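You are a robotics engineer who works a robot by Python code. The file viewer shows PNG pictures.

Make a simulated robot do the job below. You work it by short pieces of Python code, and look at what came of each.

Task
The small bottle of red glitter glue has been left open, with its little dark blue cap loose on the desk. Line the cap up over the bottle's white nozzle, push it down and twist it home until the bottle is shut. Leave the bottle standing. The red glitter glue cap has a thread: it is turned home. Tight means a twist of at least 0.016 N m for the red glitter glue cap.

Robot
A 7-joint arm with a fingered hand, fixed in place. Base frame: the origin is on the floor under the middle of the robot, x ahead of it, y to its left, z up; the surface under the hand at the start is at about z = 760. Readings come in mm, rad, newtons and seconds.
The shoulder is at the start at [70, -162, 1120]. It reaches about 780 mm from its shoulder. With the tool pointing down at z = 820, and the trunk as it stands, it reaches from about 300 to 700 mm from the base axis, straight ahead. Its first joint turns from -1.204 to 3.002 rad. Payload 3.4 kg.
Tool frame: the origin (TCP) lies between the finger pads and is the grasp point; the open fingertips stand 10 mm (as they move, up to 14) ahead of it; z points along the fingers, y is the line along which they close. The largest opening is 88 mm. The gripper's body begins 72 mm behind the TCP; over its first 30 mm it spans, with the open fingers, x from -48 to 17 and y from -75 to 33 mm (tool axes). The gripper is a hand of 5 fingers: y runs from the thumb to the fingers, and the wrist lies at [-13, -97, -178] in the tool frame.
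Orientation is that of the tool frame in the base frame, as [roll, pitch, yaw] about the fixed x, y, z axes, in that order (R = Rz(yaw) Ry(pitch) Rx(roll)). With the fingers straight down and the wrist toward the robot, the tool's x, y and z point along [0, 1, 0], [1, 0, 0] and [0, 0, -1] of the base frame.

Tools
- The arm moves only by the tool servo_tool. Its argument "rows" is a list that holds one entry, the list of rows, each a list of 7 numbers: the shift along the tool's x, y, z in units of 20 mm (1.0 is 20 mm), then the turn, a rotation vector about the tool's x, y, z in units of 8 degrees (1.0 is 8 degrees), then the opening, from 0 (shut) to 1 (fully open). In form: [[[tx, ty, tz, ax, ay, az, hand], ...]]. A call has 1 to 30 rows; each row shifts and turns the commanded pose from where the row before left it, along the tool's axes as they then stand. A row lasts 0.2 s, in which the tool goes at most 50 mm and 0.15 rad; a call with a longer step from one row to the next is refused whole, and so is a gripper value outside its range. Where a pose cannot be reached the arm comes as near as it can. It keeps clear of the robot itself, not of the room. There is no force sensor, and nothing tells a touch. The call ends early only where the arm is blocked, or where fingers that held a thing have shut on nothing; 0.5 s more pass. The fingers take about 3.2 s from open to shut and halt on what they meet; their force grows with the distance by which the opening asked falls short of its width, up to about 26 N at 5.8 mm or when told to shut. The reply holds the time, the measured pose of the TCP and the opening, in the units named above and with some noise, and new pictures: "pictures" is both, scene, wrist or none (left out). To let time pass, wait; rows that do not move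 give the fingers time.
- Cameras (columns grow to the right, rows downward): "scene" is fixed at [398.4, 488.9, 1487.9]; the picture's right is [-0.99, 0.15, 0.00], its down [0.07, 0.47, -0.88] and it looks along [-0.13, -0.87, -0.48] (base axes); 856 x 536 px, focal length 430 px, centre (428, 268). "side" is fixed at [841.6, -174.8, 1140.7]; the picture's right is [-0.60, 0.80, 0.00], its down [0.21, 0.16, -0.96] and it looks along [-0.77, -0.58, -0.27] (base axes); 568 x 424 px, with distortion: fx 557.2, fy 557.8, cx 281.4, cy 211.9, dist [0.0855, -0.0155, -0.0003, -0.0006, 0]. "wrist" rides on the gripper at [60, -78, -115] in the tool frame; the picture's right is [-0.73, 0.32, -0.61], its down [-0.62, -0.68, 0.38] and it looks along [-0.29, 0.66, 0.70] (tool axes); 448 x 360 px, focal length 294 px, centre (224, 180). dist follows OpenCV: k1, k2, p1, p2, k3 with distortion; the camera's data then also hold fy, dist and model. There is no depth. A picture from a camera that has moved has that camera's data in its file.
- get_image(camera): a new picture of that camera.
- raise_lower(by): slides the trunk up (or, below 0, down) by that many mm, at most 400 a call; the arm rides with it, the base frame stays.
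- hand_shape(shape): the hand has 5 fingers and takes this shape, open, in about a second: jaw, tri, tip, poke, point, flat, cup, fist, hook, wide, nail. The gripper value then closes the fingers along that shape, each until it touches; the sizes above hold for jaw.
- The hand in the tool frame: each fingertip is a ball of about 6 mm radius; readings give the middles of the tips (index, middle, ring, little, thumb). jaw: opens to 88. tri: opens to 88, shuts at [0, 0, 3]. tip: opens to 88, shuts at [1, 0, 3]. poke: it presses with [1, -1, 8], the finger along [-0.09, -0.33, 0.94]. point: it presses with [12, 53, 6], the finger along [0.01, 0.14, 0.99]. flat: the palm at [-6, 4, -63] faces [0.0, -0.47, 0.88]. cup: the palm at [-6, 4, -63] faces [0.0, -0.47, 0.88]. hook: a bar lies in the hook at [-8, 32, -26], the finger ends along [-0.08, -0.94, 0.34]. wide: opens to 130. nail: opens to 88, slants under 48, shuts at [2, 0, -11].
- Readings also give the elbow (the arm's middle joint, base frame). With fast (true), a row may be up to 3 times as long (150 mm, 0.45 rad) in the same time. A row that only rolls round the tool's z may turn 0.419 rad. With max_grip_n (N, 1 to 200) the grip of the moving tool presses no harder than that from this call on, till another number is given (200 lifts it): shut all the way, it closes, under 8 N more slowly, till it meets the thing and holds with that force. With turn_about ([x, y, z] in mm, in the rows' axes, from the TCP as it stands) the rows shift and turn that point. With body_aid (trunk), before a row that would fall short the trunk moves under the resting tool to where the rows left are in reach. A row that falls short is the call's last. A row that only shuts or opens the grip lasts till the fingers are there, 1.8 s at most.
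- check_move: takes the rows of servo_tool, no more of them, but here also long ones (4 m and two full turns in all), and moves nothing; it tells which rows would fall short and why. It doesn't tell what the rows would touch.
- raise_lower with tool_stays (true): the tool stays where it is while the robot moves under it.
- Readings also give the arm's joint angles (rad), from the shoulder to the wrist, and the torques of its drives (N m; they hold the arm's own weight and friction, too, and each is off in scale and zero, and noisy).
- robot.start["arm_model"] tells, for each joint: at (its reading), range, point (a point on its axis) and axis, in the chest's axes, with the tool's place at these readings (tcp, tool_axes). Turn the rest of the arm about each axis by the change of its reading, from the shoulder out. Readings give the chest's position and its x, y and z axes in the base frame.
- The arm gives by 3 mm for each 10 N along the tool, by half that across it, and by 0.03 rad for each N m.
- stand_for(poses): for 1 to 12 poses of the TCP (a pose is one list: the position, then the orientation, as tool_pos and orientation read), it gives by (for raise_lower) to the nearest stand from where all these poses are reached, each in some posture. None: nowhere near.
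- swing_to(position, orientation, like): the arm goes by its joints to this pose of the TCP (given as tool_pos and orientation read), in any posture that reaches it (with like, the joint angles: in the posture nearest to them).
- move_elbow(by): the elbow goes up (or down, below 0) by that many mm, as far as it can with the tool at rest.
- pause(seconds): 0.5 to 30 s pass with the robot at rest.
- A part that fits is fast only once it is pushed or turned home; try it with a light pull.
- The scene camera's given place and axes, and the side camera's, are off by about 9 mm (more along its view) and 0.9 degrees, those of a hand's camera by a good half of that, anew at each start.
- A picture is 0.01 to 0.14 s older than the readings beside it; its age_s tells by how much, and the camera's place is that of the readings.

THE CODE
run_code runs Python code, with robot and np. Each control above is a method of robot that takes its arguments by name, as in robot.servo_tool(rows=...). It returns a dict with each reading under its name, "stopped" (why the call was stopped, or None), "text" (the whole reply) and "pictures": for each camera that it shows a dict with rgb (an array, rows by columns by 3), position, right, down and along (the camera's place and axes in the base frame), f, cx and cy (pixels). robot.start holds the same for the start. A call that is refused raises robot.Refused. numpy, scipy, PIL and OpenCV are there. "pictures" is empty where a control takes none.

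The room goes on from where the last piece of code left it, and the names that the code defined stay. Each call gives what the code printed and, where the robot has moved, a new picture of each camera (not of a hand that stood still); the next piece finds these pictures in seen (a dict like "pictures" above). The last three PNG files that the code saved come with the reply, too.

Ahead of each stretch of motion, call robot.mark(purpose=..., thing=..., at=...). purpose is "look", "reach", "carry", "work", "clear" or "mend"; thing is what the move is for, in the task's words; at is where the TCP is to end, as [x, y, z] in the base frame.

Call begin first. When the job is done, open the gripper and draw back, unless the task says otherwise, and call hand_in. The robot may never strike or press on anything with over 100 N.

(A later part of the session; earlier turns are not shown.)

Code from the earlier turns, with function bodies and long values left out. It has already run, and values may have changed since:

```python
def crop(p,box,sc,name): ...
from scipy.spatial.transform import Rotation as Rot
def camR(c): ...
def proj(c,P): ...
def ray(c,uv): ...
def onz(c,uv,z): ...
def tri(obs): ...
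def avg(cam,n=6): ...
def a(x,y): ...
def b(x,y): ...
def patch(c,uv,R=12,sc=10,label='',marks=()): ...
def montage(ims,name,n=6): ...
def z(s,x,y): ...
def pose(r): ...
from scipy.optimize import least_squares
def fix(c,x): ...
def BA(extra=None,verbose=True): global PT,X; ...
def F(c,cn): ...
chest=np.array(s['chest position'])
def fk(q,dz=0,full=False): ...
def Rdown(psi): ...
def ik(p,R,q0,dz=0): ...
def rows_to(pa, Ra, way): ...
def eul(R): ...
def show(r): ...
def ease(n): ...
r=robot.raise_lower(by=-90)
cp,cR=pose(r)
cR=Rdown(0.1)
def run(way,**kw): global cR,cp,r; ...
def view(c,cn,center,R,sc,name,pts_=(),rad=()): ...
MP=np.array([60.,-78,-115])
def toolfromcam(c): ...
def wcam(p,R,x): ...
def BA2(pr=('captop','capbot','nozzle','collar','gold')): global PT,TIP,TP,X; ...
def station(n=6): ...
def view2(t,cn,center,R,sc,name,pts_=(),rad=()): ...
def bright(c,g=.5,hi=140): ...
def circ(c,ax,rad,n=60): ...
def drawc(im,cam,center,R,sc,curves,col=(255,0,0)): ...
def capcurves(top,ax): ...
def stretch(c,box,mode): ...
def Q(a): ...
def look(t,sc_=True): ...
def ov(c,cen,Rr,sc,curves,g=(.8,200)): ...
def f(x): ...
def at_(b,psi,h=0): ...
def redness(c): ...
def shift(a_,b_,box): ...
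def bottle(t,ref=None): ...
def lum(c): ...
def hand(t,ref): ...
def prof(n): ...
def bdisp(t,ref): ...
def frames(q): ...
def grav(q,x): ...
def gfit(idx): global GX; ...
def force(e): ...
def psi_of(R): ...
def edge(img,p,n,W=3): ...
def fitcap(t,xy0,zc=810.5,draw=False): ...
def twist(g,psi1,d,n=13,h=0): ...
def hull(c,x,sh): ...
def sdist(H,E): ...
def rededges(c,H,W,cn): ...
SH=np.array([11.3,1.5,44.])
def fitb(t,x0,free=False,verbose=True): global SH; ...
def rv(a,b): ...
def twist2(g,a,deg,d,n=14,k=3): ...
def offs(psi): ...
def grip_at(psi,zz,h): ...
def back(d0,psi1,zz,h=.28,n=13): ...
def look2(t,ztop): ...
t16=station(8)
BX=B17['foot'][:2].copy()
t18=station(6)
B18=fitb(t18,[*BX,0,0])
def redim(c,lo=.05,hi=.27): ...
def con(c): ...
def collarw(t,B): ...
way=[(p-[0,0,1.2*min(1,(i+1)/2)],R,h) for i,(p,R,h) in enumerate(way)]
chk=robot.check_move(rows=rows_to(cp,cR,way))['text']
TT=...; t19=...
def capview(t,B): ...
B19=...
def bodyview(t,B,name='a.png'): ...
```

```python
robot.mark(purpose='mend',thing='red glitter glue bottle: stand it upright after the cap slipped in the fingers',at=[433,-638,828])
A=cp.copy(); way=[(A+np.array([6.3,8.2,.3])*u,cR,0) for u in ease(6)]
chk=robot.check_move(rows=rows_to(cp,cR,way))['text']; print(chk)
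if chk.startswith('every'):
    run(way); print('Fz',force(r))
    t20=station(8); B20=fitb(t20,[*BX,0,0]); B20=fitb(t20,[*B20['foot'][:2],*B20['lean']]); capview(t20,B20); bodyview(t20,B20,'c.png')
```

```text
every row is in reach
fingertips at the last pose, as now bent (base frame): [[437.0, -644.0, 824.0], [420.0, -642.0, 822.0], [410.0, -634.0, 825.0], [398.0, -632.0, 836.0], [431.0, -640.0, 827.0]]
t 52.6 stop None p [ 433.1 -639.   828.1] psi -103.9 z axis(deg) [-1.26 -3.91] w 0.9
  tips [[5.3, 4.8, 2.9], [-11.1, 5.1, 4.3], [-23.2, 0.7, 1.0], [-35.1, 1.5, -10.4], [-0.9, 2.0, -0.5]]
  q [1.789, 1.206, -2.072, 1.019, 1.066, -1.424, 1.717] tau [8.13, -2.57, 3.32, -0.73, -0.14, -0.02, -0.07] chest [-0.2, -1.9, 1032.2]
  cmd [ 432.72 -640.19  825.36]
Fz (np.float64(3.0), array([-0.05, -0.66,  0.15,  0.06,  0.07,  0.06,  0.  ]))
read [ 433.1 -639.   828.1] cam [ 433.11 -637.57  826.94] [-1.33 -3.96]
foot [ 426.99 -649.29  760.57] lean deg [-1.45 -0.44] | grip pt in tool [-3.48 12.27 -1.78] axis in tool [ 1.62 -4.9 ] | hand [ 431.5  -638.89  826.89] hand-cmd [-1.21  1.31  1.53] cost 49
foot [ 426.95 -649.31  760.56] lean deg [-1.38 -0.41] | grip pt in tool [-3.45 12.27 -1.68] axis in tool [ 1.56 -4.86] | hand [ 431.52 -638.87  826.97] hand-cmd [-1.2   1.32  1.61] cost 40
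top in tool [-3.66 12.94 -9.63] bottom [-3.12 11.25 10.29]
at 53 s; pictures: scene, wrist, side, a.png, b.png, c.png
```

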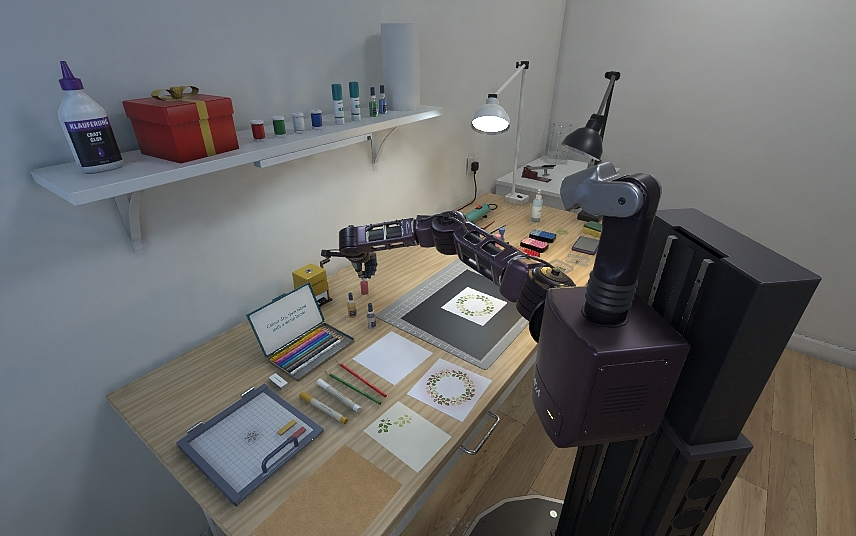

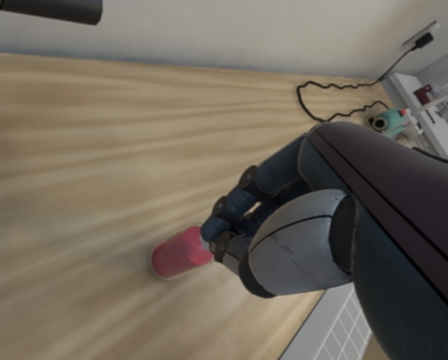

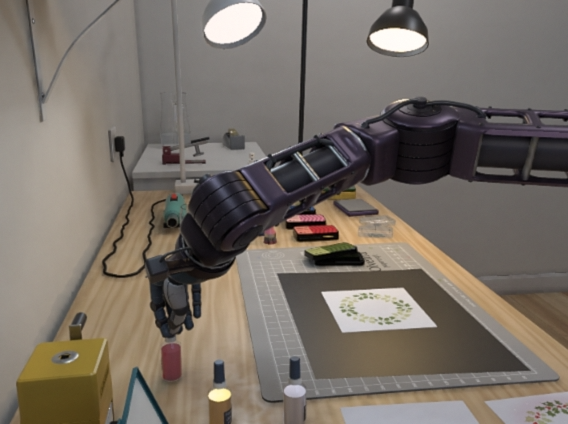

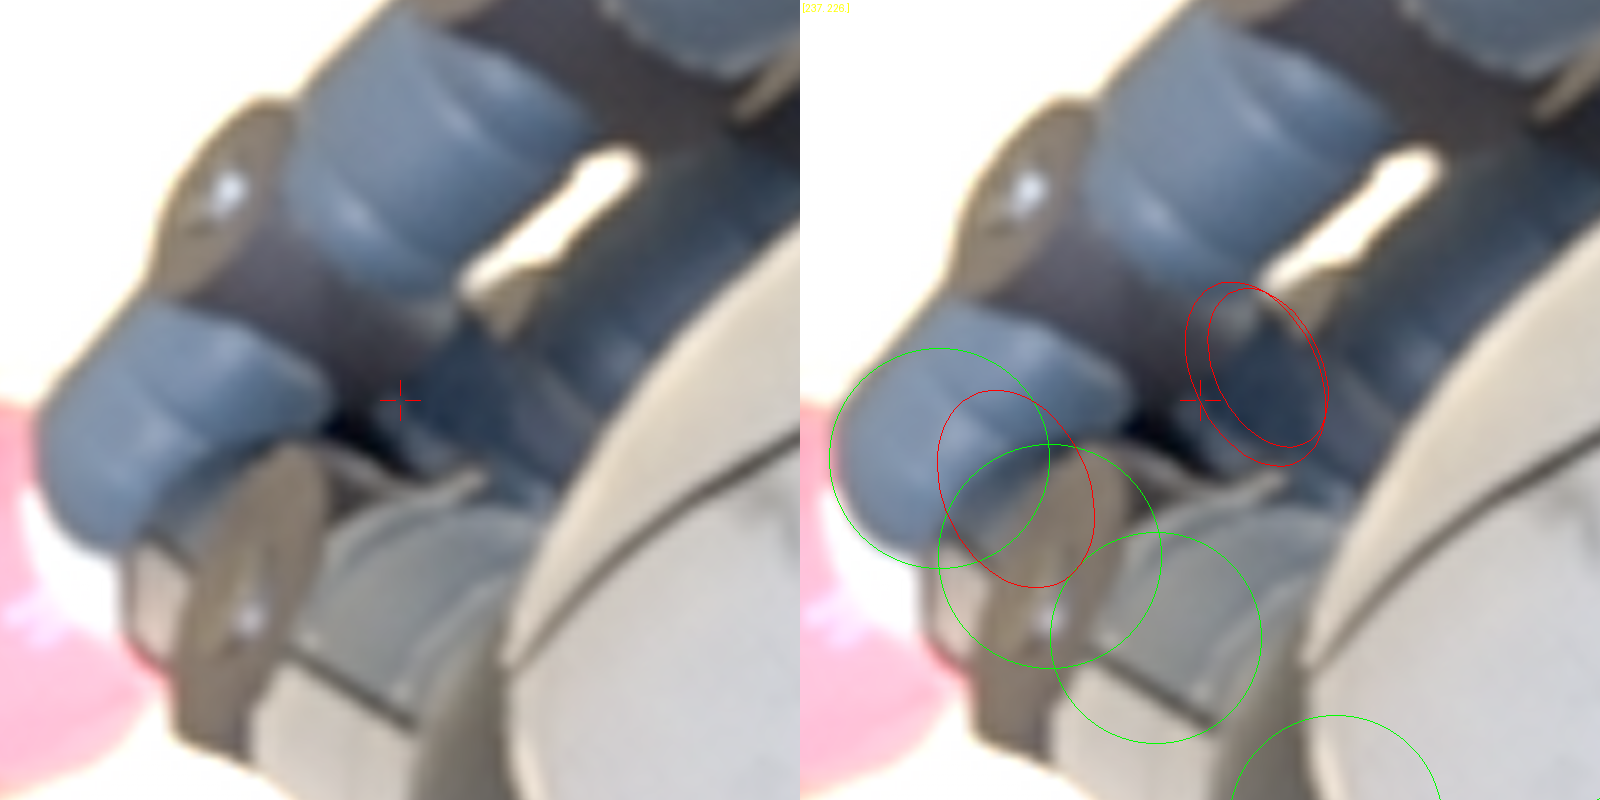

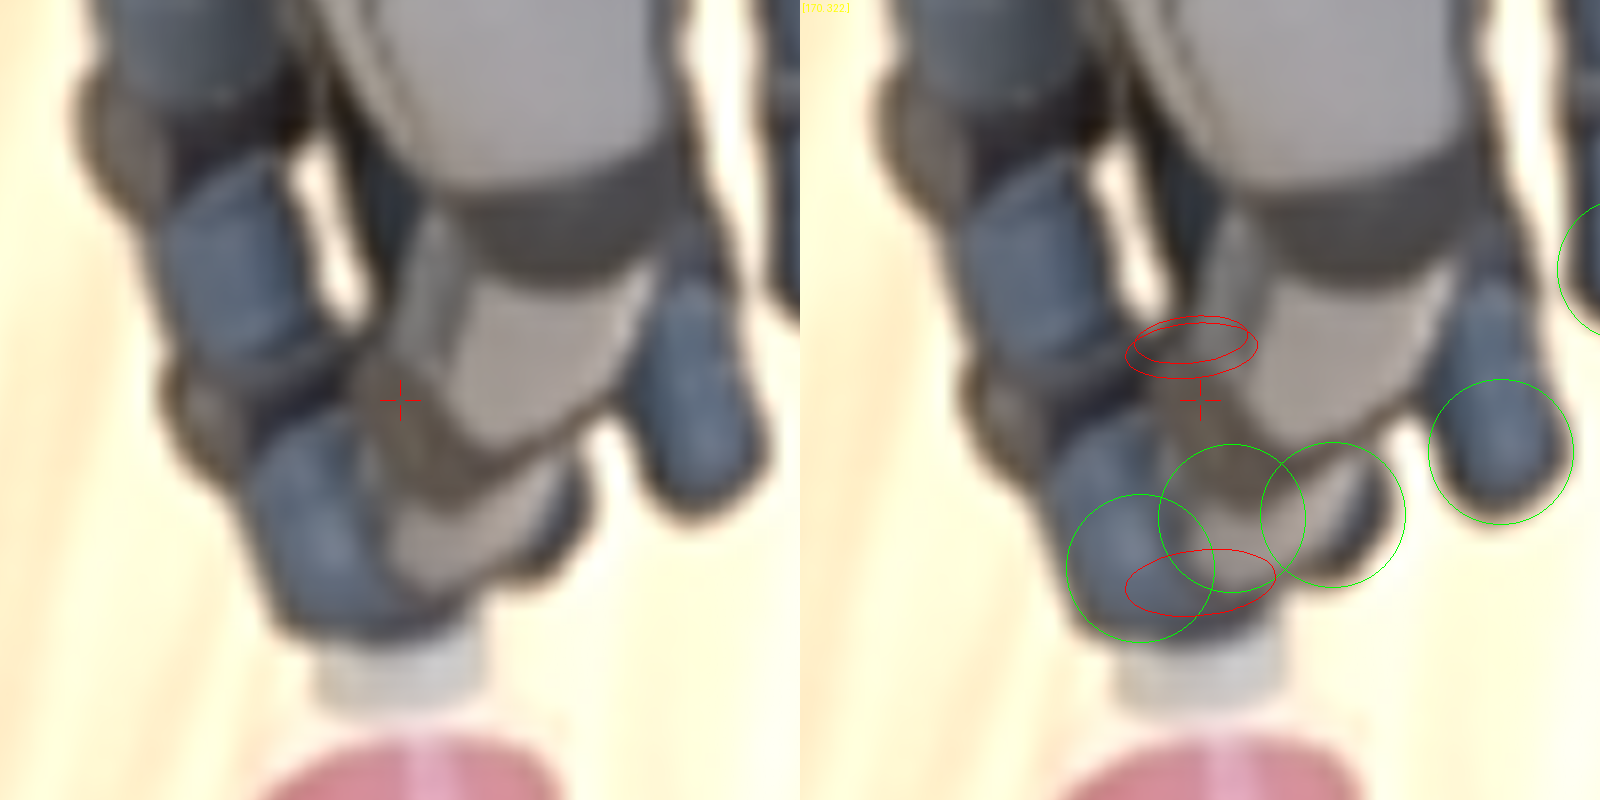

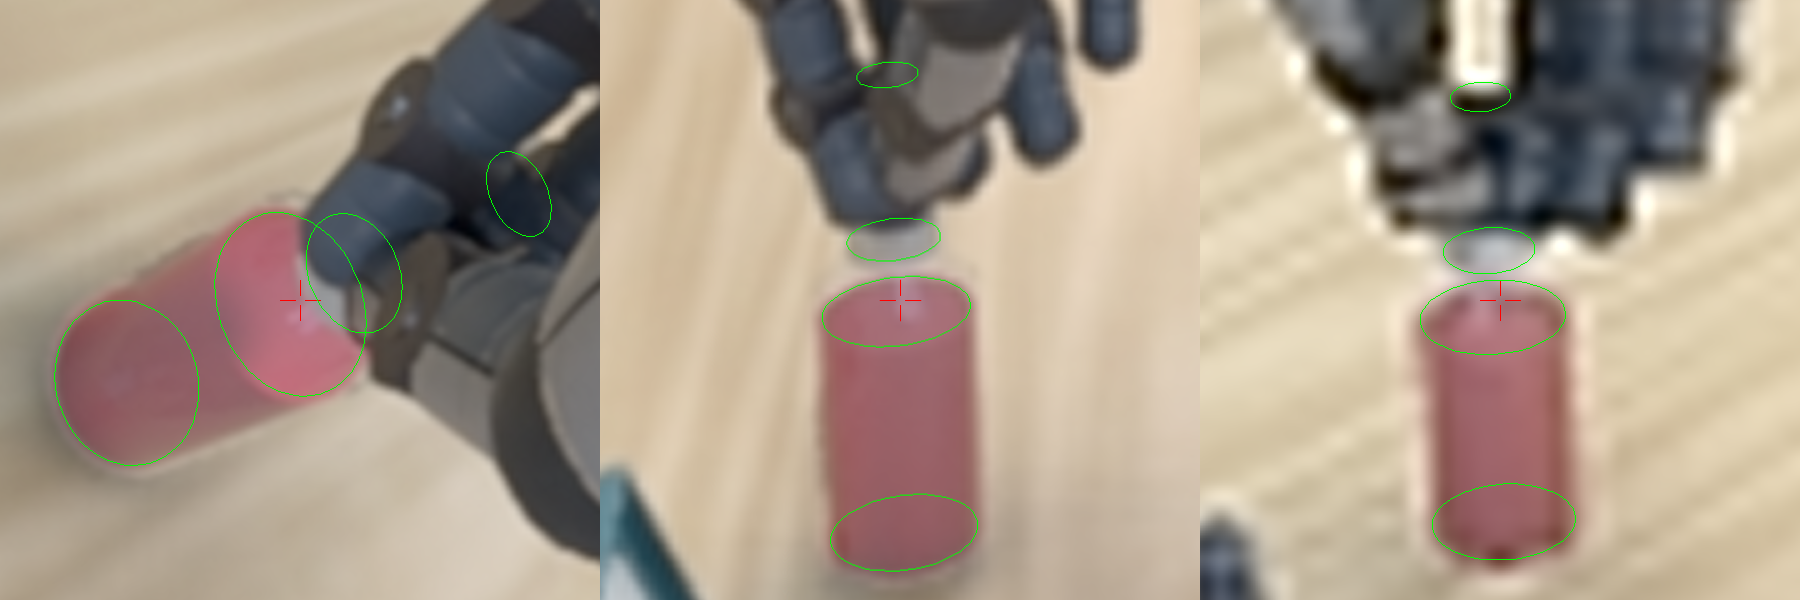

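```python
robot.mark(purpose='mend',thing='little dark blue cap: free it from between the fingers',at=[433,-638,831])
A=cp.copy(); way=[(A+np.array([.6,.3,4.5])*u,cR,0) for u in ease(5)]
run(way); print('Fz',force(r))
t21=station(8); B21=fitb(t21,[*B20['foot'][:2],0,0]); capview(t21,B21); bodyview(t21,B21,'c.png')
def bdisp(t,ref):
    out=[]
    for zz in(797,763):
        P=np.r_[BX,zz]; m=[]
        for cn,w_,h_ in[('side',15,8),('scene',7,4)]:
            u,v=np.round(proj(t['C'][cn],P)[0]).astype(int); m+=list(shift(redness(ref['S'][cn]),redness(t['S'][cn]),(u-w_,v-h_,u+w_,v+h_+1)))
        g=lambda P:np.r_[proj(t['C']['side'],P)[0],proj(t['C']['scene'],P)[0]]; J=np.array([g(P+e)-g(P) for e in np.eye(3)]).T; out.append(np.linalg.lstsq(J,m,rcond=None)[0]); print(zz,'px',np.array(m),'mm',out[-1])
    return out
bdisp(t21,t20); print('bottle in wrist',shift(redness(t20['S']['wrist']),redness(t21['S']['wrist']),(145,222,198,285)))
```

```text
t 54.2 stop None p [ 432.  -637.8  830.4] psi -103.9 z axis(deg) [-1.25 -3.85] w 0.0
  tips [[5.3, 0.1, 0.9], [-8.9, 8.5, 6.5], [-23.3, -1.7, 0.6], [-36.6, 1.2, -10.3], [-2.6, 1.3, -0.1]]
  q [1.794, 1.208, -2.07, 1.023, 1.066, -1.431, 1.714] tau [9.38, -2.35, 3.78, -1.16, -0.58, -0.11, -0.04] chest [0.2, -2.3, 1032.2]
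  cmd [ 433.32 -639.89  829.86]
Fz (np.float64(-0.5), array([-0.03, -0.02, -0.  , -0.09,  0.01, -0.01,  0.  ]))
read [ 432.  -637.8  830.4] cam [ 432.51 -636.5   829.01] [-1.28 -3.83]
foot [ 451.06 -660.71  767.44] lean deg [-34.45  18.03] | grip pt in tool [-25.59  -2.74  -6.43] axis in tool [38.08  5.17] | hand [ 433.62 -648.23  830.09] hand-cmd [ 0.3  -8.34  0.23] cost 132
top in tool [-22.08  -2.26  -1.11] bottom [-11.08  -0.77  15.52]
797 px [-11.54  -0.2   -4.78  -1.5 ] mm [14.01 -4.84  4.9 ]
763 px [ 1.58 -2.62  1.61 -5.46] mm [-4.32 -2.75  2.63]
bottle in wrist [-21.91 -20.23]
at 54 s; pictures: scene, wrist, side, a.png, b.png, c.png
```

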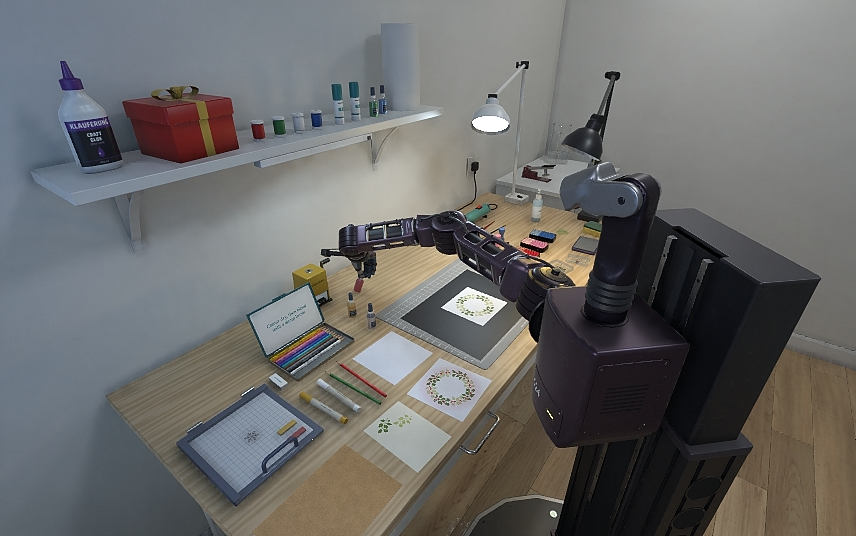

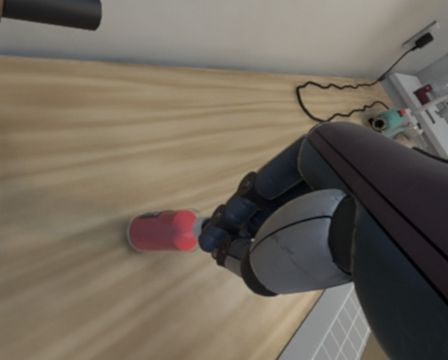

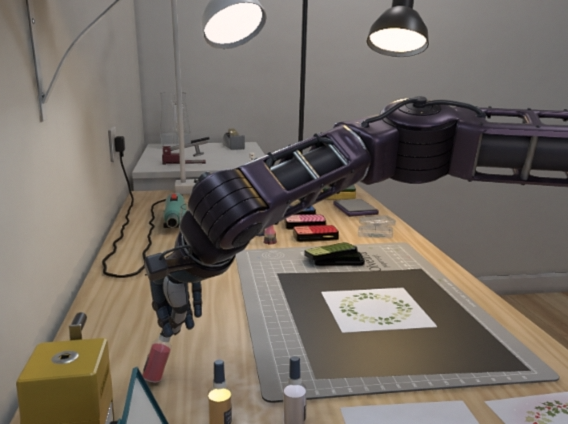

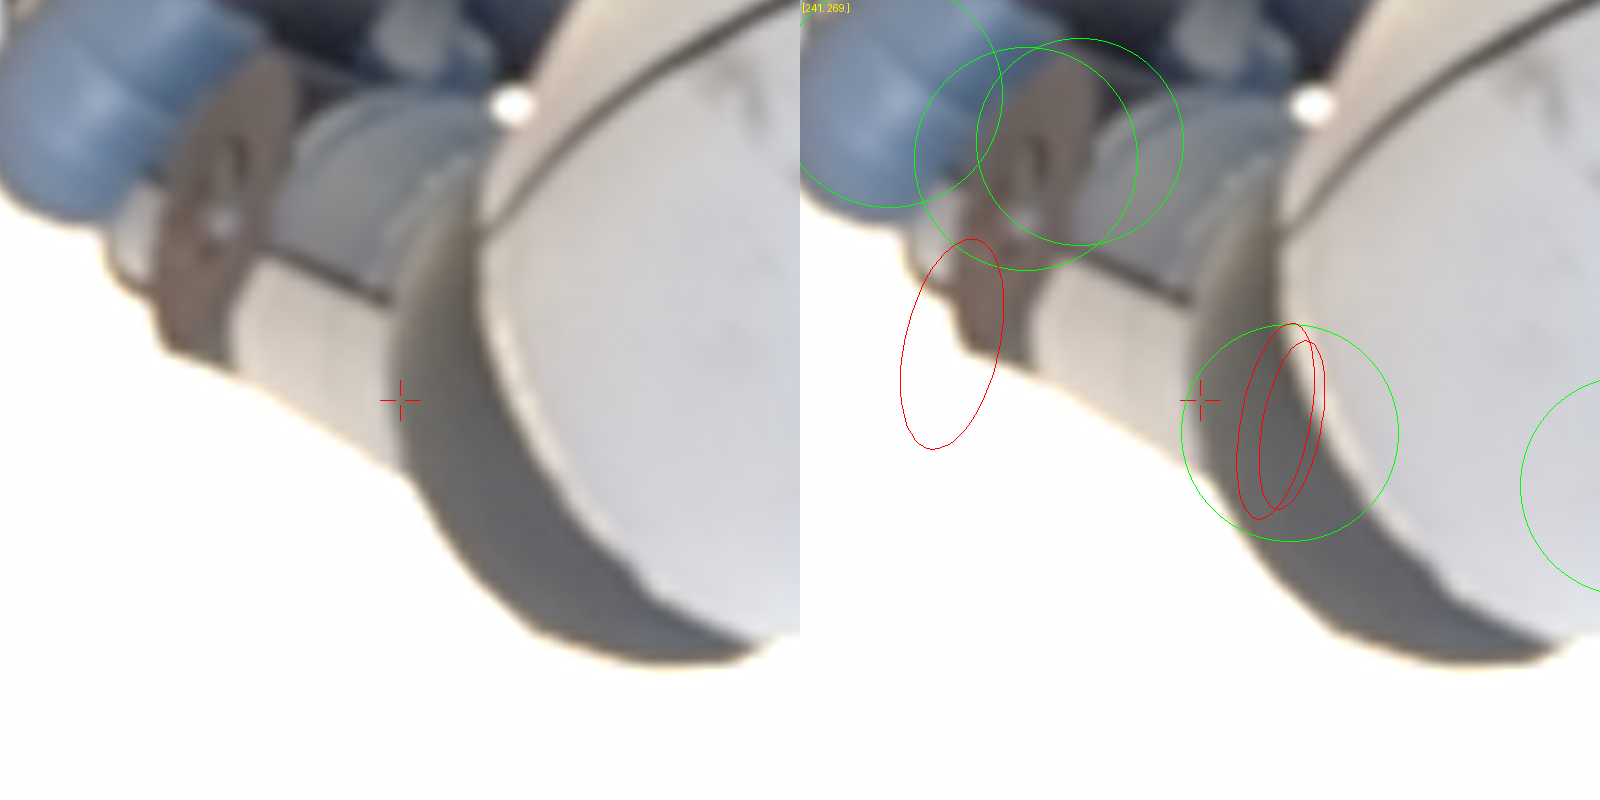

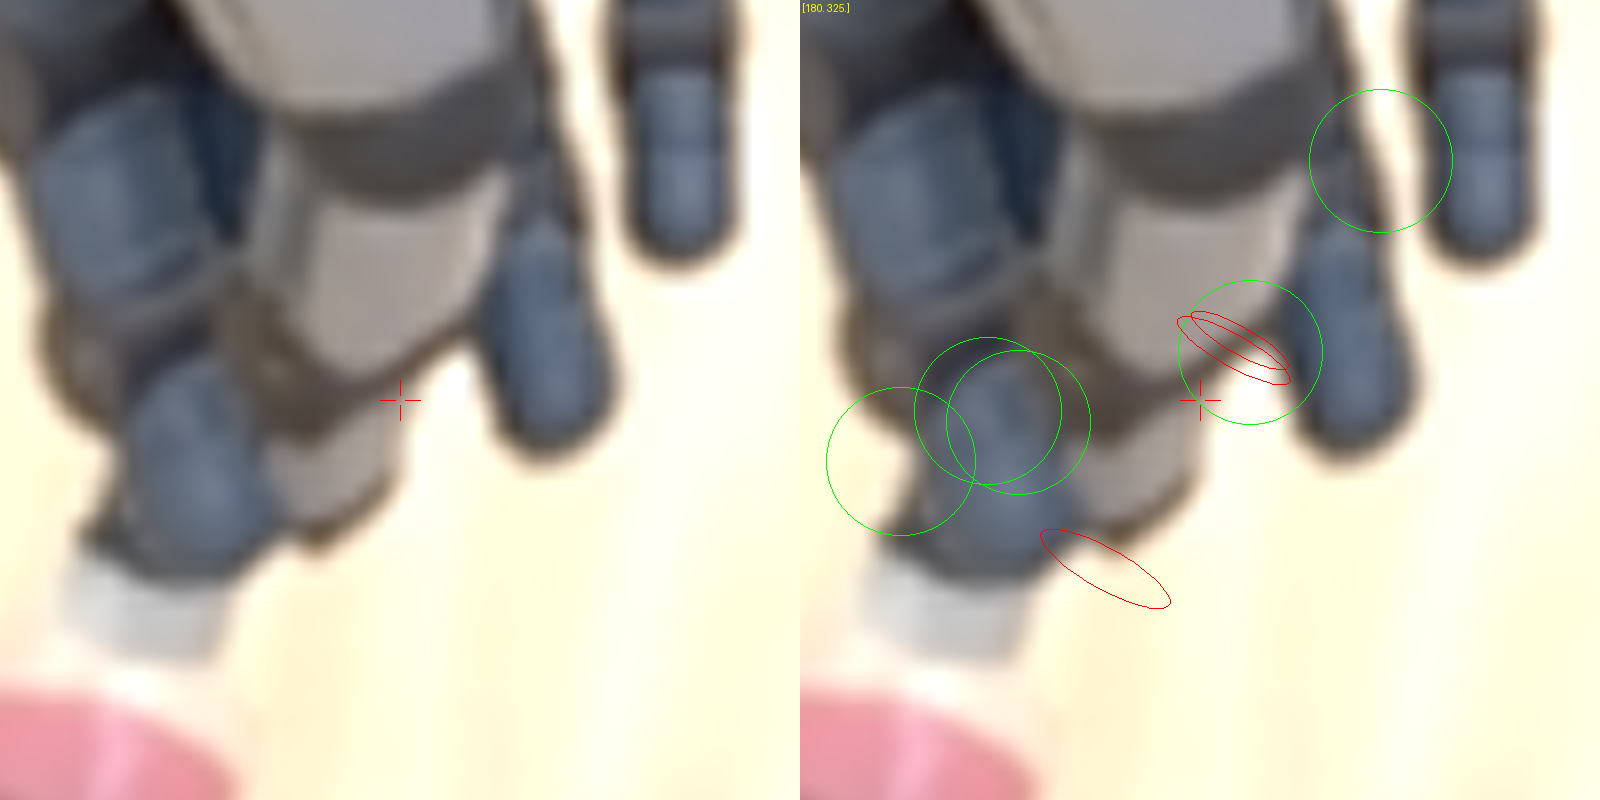

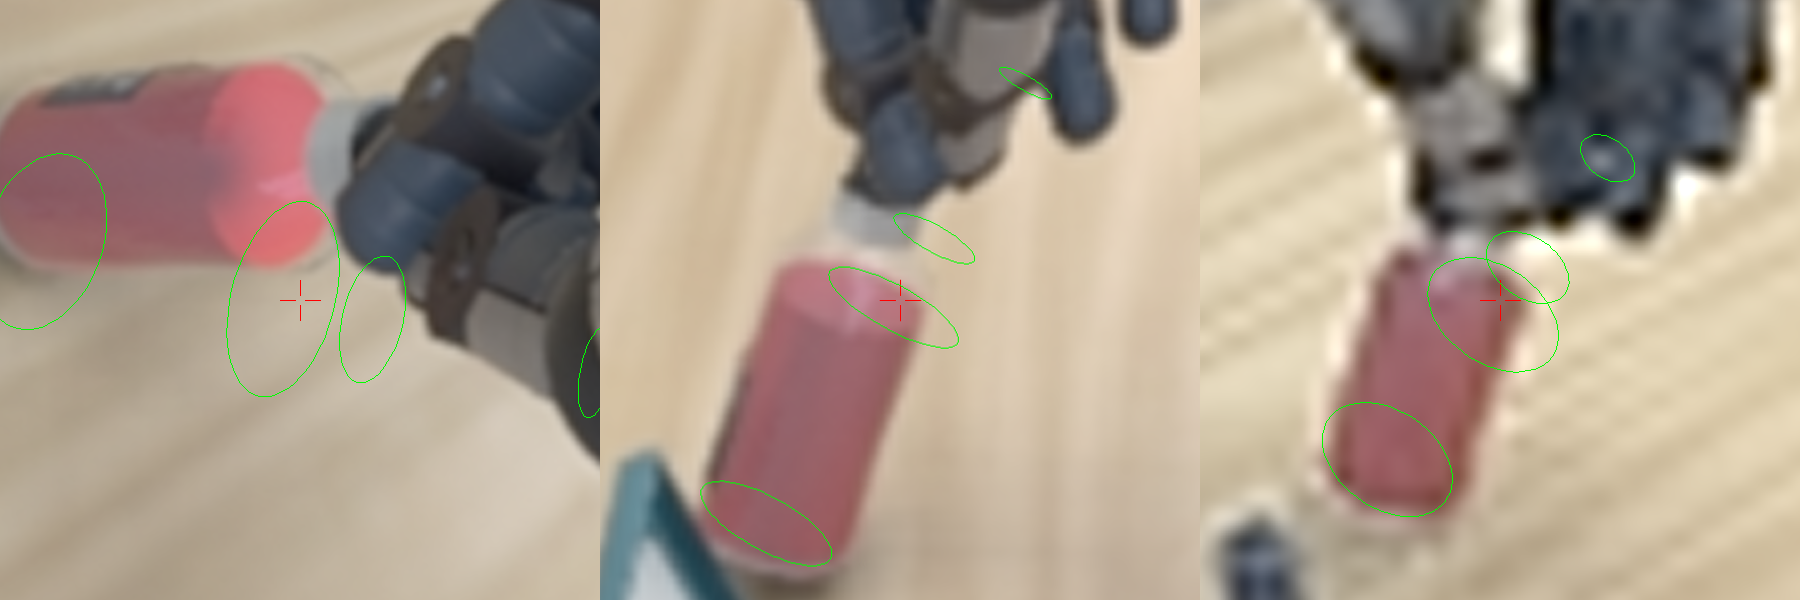

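```python
C=t21['C']
f0,e=tri([(C['side'],np.array([151.5,378.])),(C['wrist'],np.array([140.,234])),(C['scene'],np.array([357.,289.]))]); print(f0,e)
f1,e=tri([(C['side'],np.array([161,348.])),(C['wrist'],np.array([185.,230])),(C['scene'],np.array([361.,281.]))]); print(f1,e)
def fitf(t,x0,Ws=(2,1.5,1.2,1,1)):
    x=np.r_[x0,0,0,0]
    for W in Ws:
        cams=lambda x:dict(scene=t['C']['scene'],side=t['C']['side'],wrist={**t['C']['wrist'],'position':t['C']['wrist']['position']+x[5:8]})
        E={cn:rededges(c,hull(c,x,SH),W*{'scene':1.8,'side':2.5,'wrist':4}[cn],cn) for cn,c in cams(x).items()}
        f=lambda x:np.r_[np.concatenate([sdist(hull(c,x,SH),E[cn])/{'scene':.4,'side':.3,'wrist':.5}[cn] for cn,c in cams(x).items()]),np.tile((x[5:8]-[-.5,-1,-1])/.8,4)]
        o=least_squares(f,x,loss='soft_l1',f_scale=2,x_scale=[1,1,.02,.02]+[1]*4); x=o.x
    p,R=t['T']; p=p+x[5:8]; ax=np.array([x[2],x[3],1.]); ax/=np.linalg.norm(ax); b0=np.array([x[0],x[1],x[4]]); g=R.T@(b0+ax*69-p); a_=-R.T@ax
    print('foot',b0,'lowest',round(b0[2]-10.5*np.hypot(*ax[:2]),1),'lean deg',np.degrees(np.arctan(x[2:4])),'| grip pt in tool',g,'axis in tool',a_,'| hand',p,'hand-cmd',p-cp,'cost',round(o.cost))
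    return dict(foot=b0,lean=x[2:4],g=g,a=a_,p=p,x=x[:5])
ax=(f1-f0)/(f1-f0)[2]; B21=fitf(t21,[f0[0],f0[1],ax[0],ax[1],f0[2]]); capview(t21,B21); bodyview(t21,B21,'c.png')
fitf(t20,[427,-649.3,0,0,760.3]); fitf(t16,[426.5,-649,0,0,760.3]);
```

```text
[ 449.96 -658.2   767.28] [array([ 0.5, -1. ]), array([ 2. , -1.6]), array([-0.5,  0.7])]
[ 434.9  -655.74  799.01] [array([0.6, 0.8]), array([ 2.1, -1.2]), array([-0.3,  0. ])]
foot [ 449.97 -659.71  766.94] lowest 763.3 lean deg [-18.51   9.19] | grip pt in tool [-0.88 10.96 -1.63] axis in tool [0.35 0.01 0.94] | hand [ 431.76 -638.95  829.21] hand-cmd [-1.56  0.94 -0.65] cost 176
top in tool [-3.65 10.92 -9.13] bottom [ 3.27 11.03  9.63]
foot [ 426.92 -649.42  760.4 ] lowest 760.1 lean deg [-1.62 -0.63] | grip pt in tool [-3.54 12.41 -1.99] axis in tool [ 0.03 -0.09  1.  ] | hand [ 431.33 -639.15  826.47] hand-cmd [-1.99  0.75 -3.39] cost 48
foot [ 426.51 -649.25  760.3 ] lowest 760.2 lean deg [-0.77  0.1 ] | grip pt in tool [2.58 0.7  1.19] axis in tool [-0.   -0.05  1.  ] | hand [ 424.37 -651.53  830.43] hand-cmd [ -8.95 -11.64   0.57] cost 47
at 54 s; pictures: a.png, b.png, c.png
```

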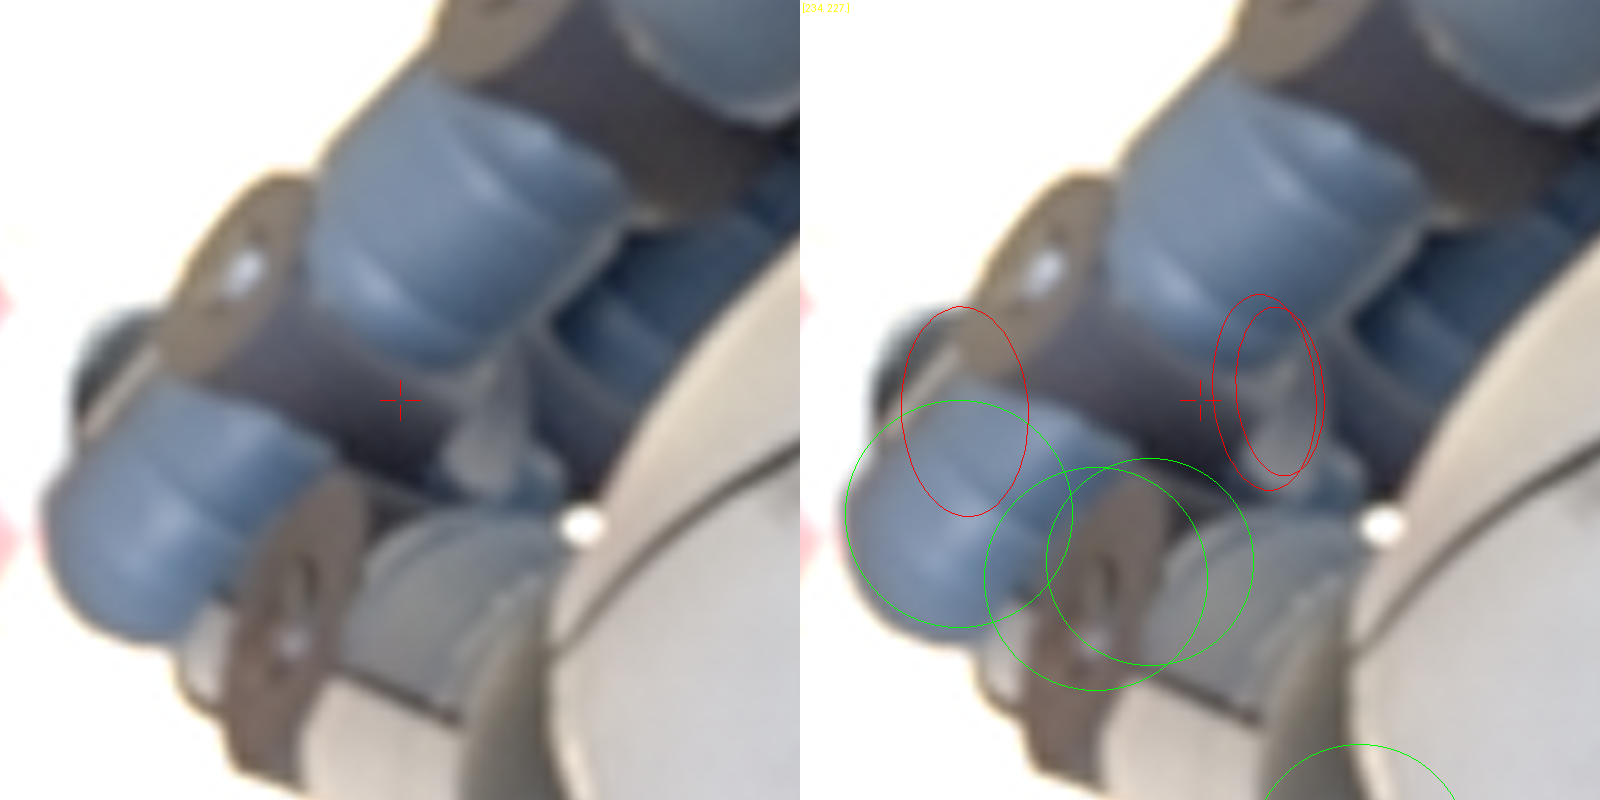

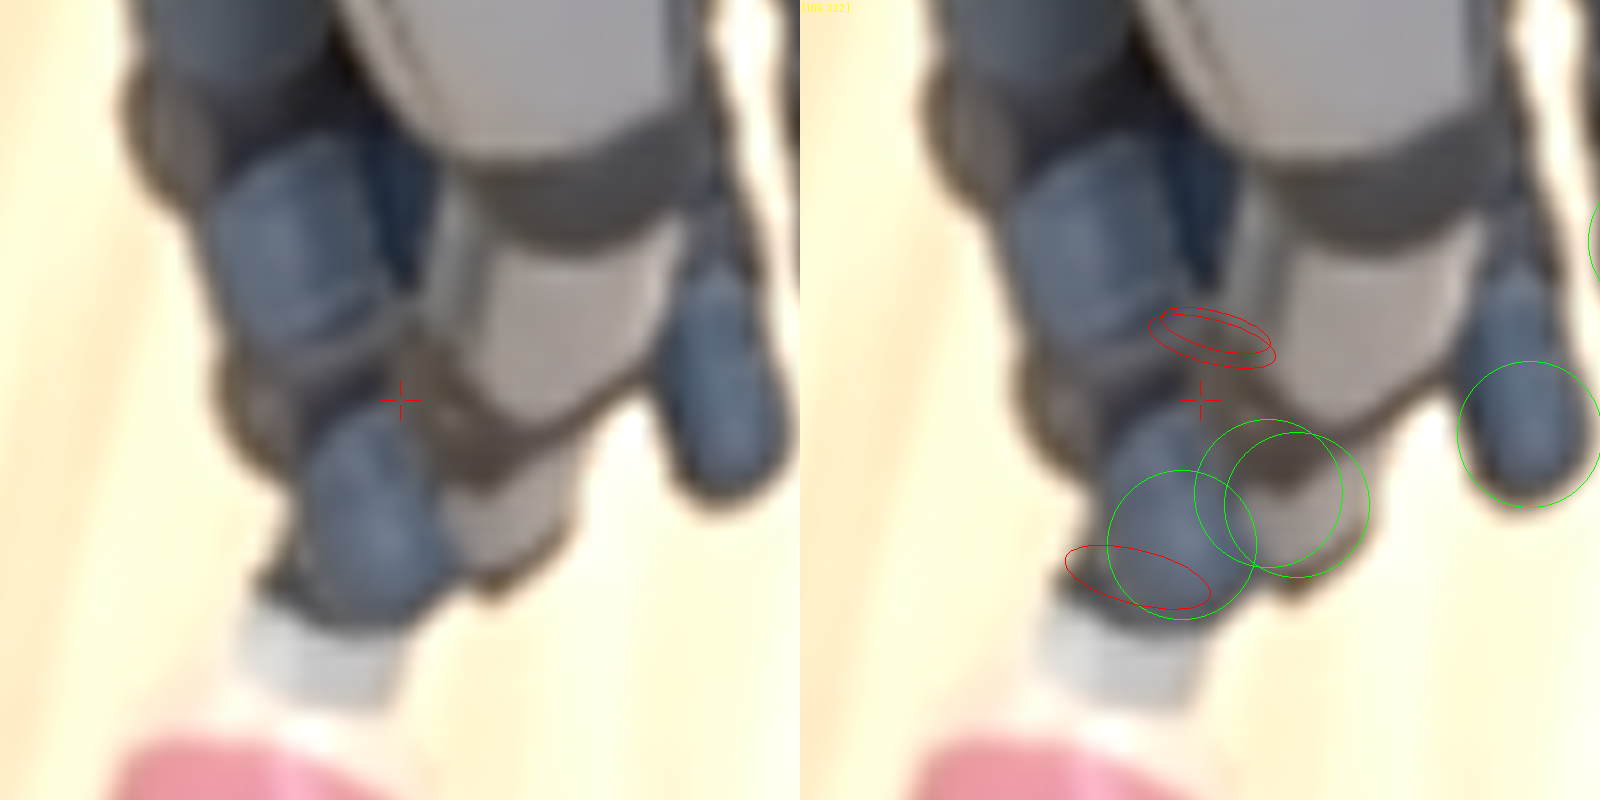

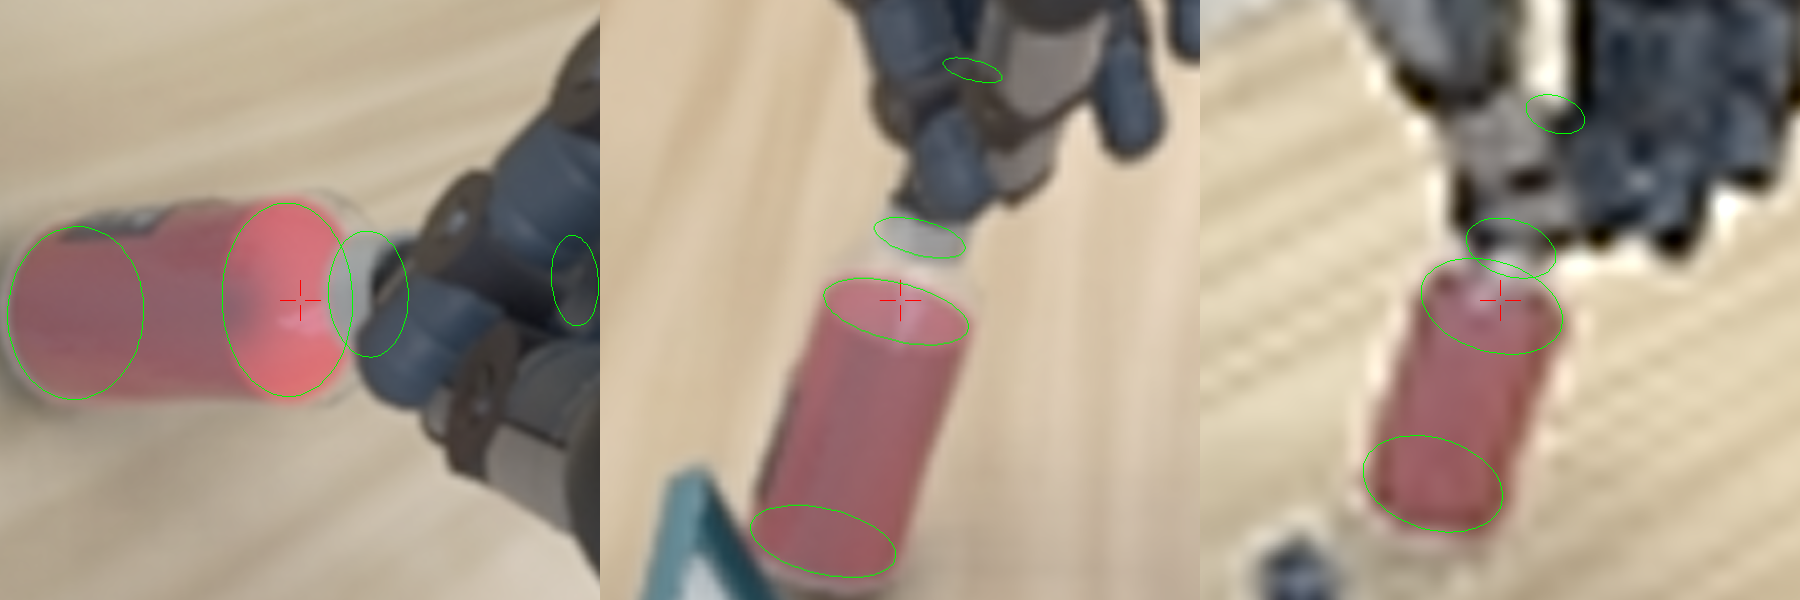

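```python
a21=np.array(B21['a']); ft=np.array(B21['g'])+69*a21; print(a21,ft)
def plan_up(yaw,n,k,dfoot):
    f0=cp+cR@ft; w=rv(cR@a21,np.array([0,0,-1.])); th=np.linalg.norm(w); way=[]; ek=np.r_[ease(k),np.ones(n-k)]
    for u,v in zip(ease(n),ek):
        R=Rot.from_rotvec([0,0,np.radians(yaw*u)]).as_matrix()@Rot.from_rotvec(w*v).as_matrix()@cR
        f=f0+np.array(dfoot)*v-[0,0,10.5*(np.sin(th)-np.sin(th*(1-v)))]; way.append((f-R@ft,R,0))
    return way
q0=np.array(r['joint angles']); dzc=r['chest position'][2]-chest[2]; e0=fk(q0,dzc)[0]-cp; print('fk-cp',e0)
for yaw in(0,25,50):
    way=plan_up(yaw,12,12,[-24,12,0]); print(yaw,robot.check_move(rows=rows_to(cp,cR,way))['text']); q=q0.copy()
    for i,(p,R,h) in enumerate(way):
        q,e=ik(p+e0,R,q,dzc)
        if i%3==2: print('  ',round(e,1),q,p,'cam',p+R@MP)
```

```text
[0.35 0.01 0.94] [22.99 11.35 63.11]
fk-cp [-1.63  4.    1.39]
0 every row is in reach
fingertips at the last pose, as now bent (base frame): [[435.0, -637.0, 829.0], [417.0, -642.0, 830.0], [409.0, -631.0, 839.0], [401.0, -631.0, 854.0], [427.0, -637.0, 833.0]]
   0.0 [ 1.85  1.15 -2.2   0.95  1.17 -1.41  1.66] [ 432.76 -639.55  830.65] cam [ 517.24 -573.41  937.41]
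   0.0 [ 1.82  1.03 -2.33  0.73  1.36 -1.41  1.49] [ 431.76 -638.9   831.64] cam [ 527.82 -578.31  931.69]
   0.0 [ 1.66  0.82 -2.55  0.28  1.76 -1.41  1.18] [ 430.94 -638.34  831.59] cam [ 537.76 -582.91  923.39]
   7.8 [ 1.67  0.83 -2.57  0.31  1.76 -1.41  1.16] [ 430.61 -638.1   831.22] cam [ 541.98 -584.86  918.79]
25 every row is in reach
fingertips at the last pose, as now bent (base frame): [[430.0, -635.0, 829.0], [416.0, -647.0, 830.0], [404.0, -640.0, 839.0], [396.0, -644.0, 854.0], [423.0, -638.0, 833.0]]
   0.0 [ 1.83  1.2  -2.13  1.01  1.11 -1.41  1.62] [ 431.48 -640.64  830.65] cam [ 511.26 -568.9   937.41]
   0.0 [ 1.83  1.19 -2.14  0.97  1.13 -1.39  1.4 ] [ 428.52 -641.02  831.64] cam [ 509.2  -561.08  931.69]
   0.0 [ 1.83  1.17 -2.16  0.95  1.14 -1.38  1.21] [ 426.58 -639.39  831.59] cam [ 506.28 -549.23  923.39]
   0.0 [ 1.83  1.16 -2.17  0.96  1.13 -1.38  1.14] [ 425.86 -637.92  831.22] cam [ 504.3  -542.59  918.79]
50 every row is in reach
fingertips at the last pose, as now bent (base frame): [[424.0, -635.0, 829.0], [417.0, -652.0, 830.0], [403.0, -651.0, 839.0], [398.0, -658.0, 854.0], [420.0, -641.0, 833.0]]
   0.0 [ 1.84  1.24 -2.12  1.06  1.07 -1.38  1.58] [ 430.28 -641.81  830.65] cam [ 504.99 -564.8   937.41]
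   0.0 [ 1.88  1.29 -2.13  1.12  1.05 -1.3   1.27] [ 425.83 -643.79  831.64] cam [ 487.29 -548.28  931.69]
   0.0 [ 1.92  1.35 -2.14  1.2   1.01 -1.23  0.98] [ 422.88 -641.94  831.59] cam [ 464.8  -529.13  923.39]
   0.0 [ 1.94  1.38 -2.15  1.25  0.98 -1.19  0.86] [ 421.48 -639.76  831.22] cam [ 452.28 -520.22  918.79]
at 54 s; pictures: scene, wrist, side
```

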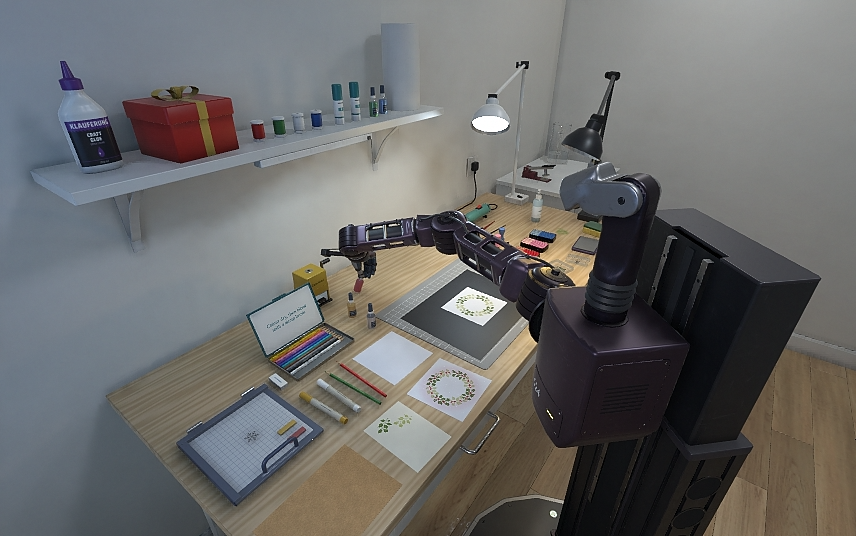

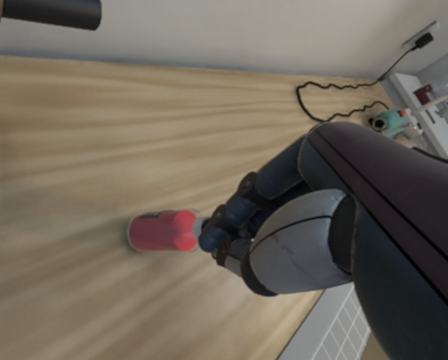

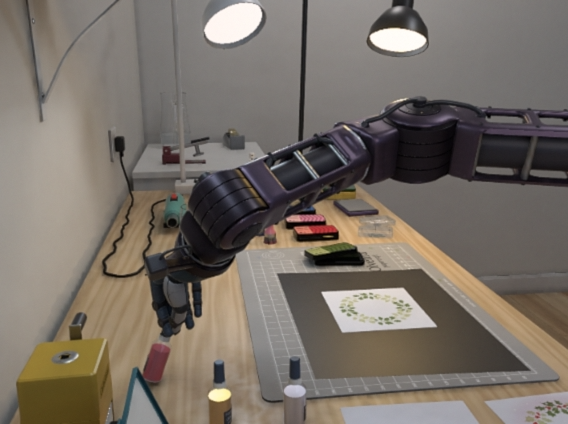

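```python
way=plan_up(32,10,10,[-20,20,0]); way=[(p+[0,0,1.2*np.sin(np.pi*(i+1)/10)],R,h) for i,(p,R,h) in enumerate(way)]
robot.mark(purpose='mend',thing='red glitter glue bottle: set it upright on the desk',at=[float(v) for v in np.round(way[-1][0]-[0,0,3])])
chk=robot.check_move(rows=rows_to(cp,cR,way))['text']; print(chk)
if chk.startswith('every'):
    run(way); print('Fz',force(r)); BX=np.array([430,-639.7])
    t22=station(8); B22=fitf(t22,[*BX,0,0,763]); capview(t22,B22); bodyview(t22,B22,'c.png')
```

```text
every row is in reach
fingertips at the last pose, as now bent (base frame): [[432.0, -627.0, 829.0], [420.0, -640.0, 830.0], [407.0, -635.0, 839.0], [400.0, -640.0, 854.0], [426.0, -631.0, 833.0]]
t 56.9 stop None p [ 428.7 -629.4  832.2] psi -71.4 z axis(deg) [-19.03  -6.22] w 0.0
  tips [[5.0, -0.6, 0.1], [-9.8, 7.8, 5.2], [-23.3, -1.7, 0.6], [-36.6, 1.2, -10.3], [-2.6, 1.3, -0.1]]
  q [1.862, 1.222, -2.14, 1.087, 1.059, -1.363, 1.1] tau [8.72, -3.87, 4.05, -0.91, -0.65, -0.11, 0.0] chest [1.0, -1.9, 1030.4]
  cmd [ 428.56 -630.24  831.22]
Fz (np.float64(-0.3), array([-0.5 , -0.72,  0.11,  0.19, -0.08, -0.03,  0.06]))
read [ 428.7 -629.4  832.2] cam [ 428.41 -628.24  831.67] [-18.95  -6.29]
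foot [ 432.37 -640.65  764.26] lowest 763.9 lean deg [-1.53  1.07] | grip pt in tool [-1.   10.21 -2.25] axis in tool [0.37 0.03 0.93] | hand [ 427.41 -629.64  830.8 ] hand-cmd [-1.15  0.6  -0.42] cost 115
top in tool [-3.94  9.98 -9.69] bottom [ 3.4  10.56  8.91]
at 57 s; pictures: scene, wrist, side, a.png, b.png, c.png
```

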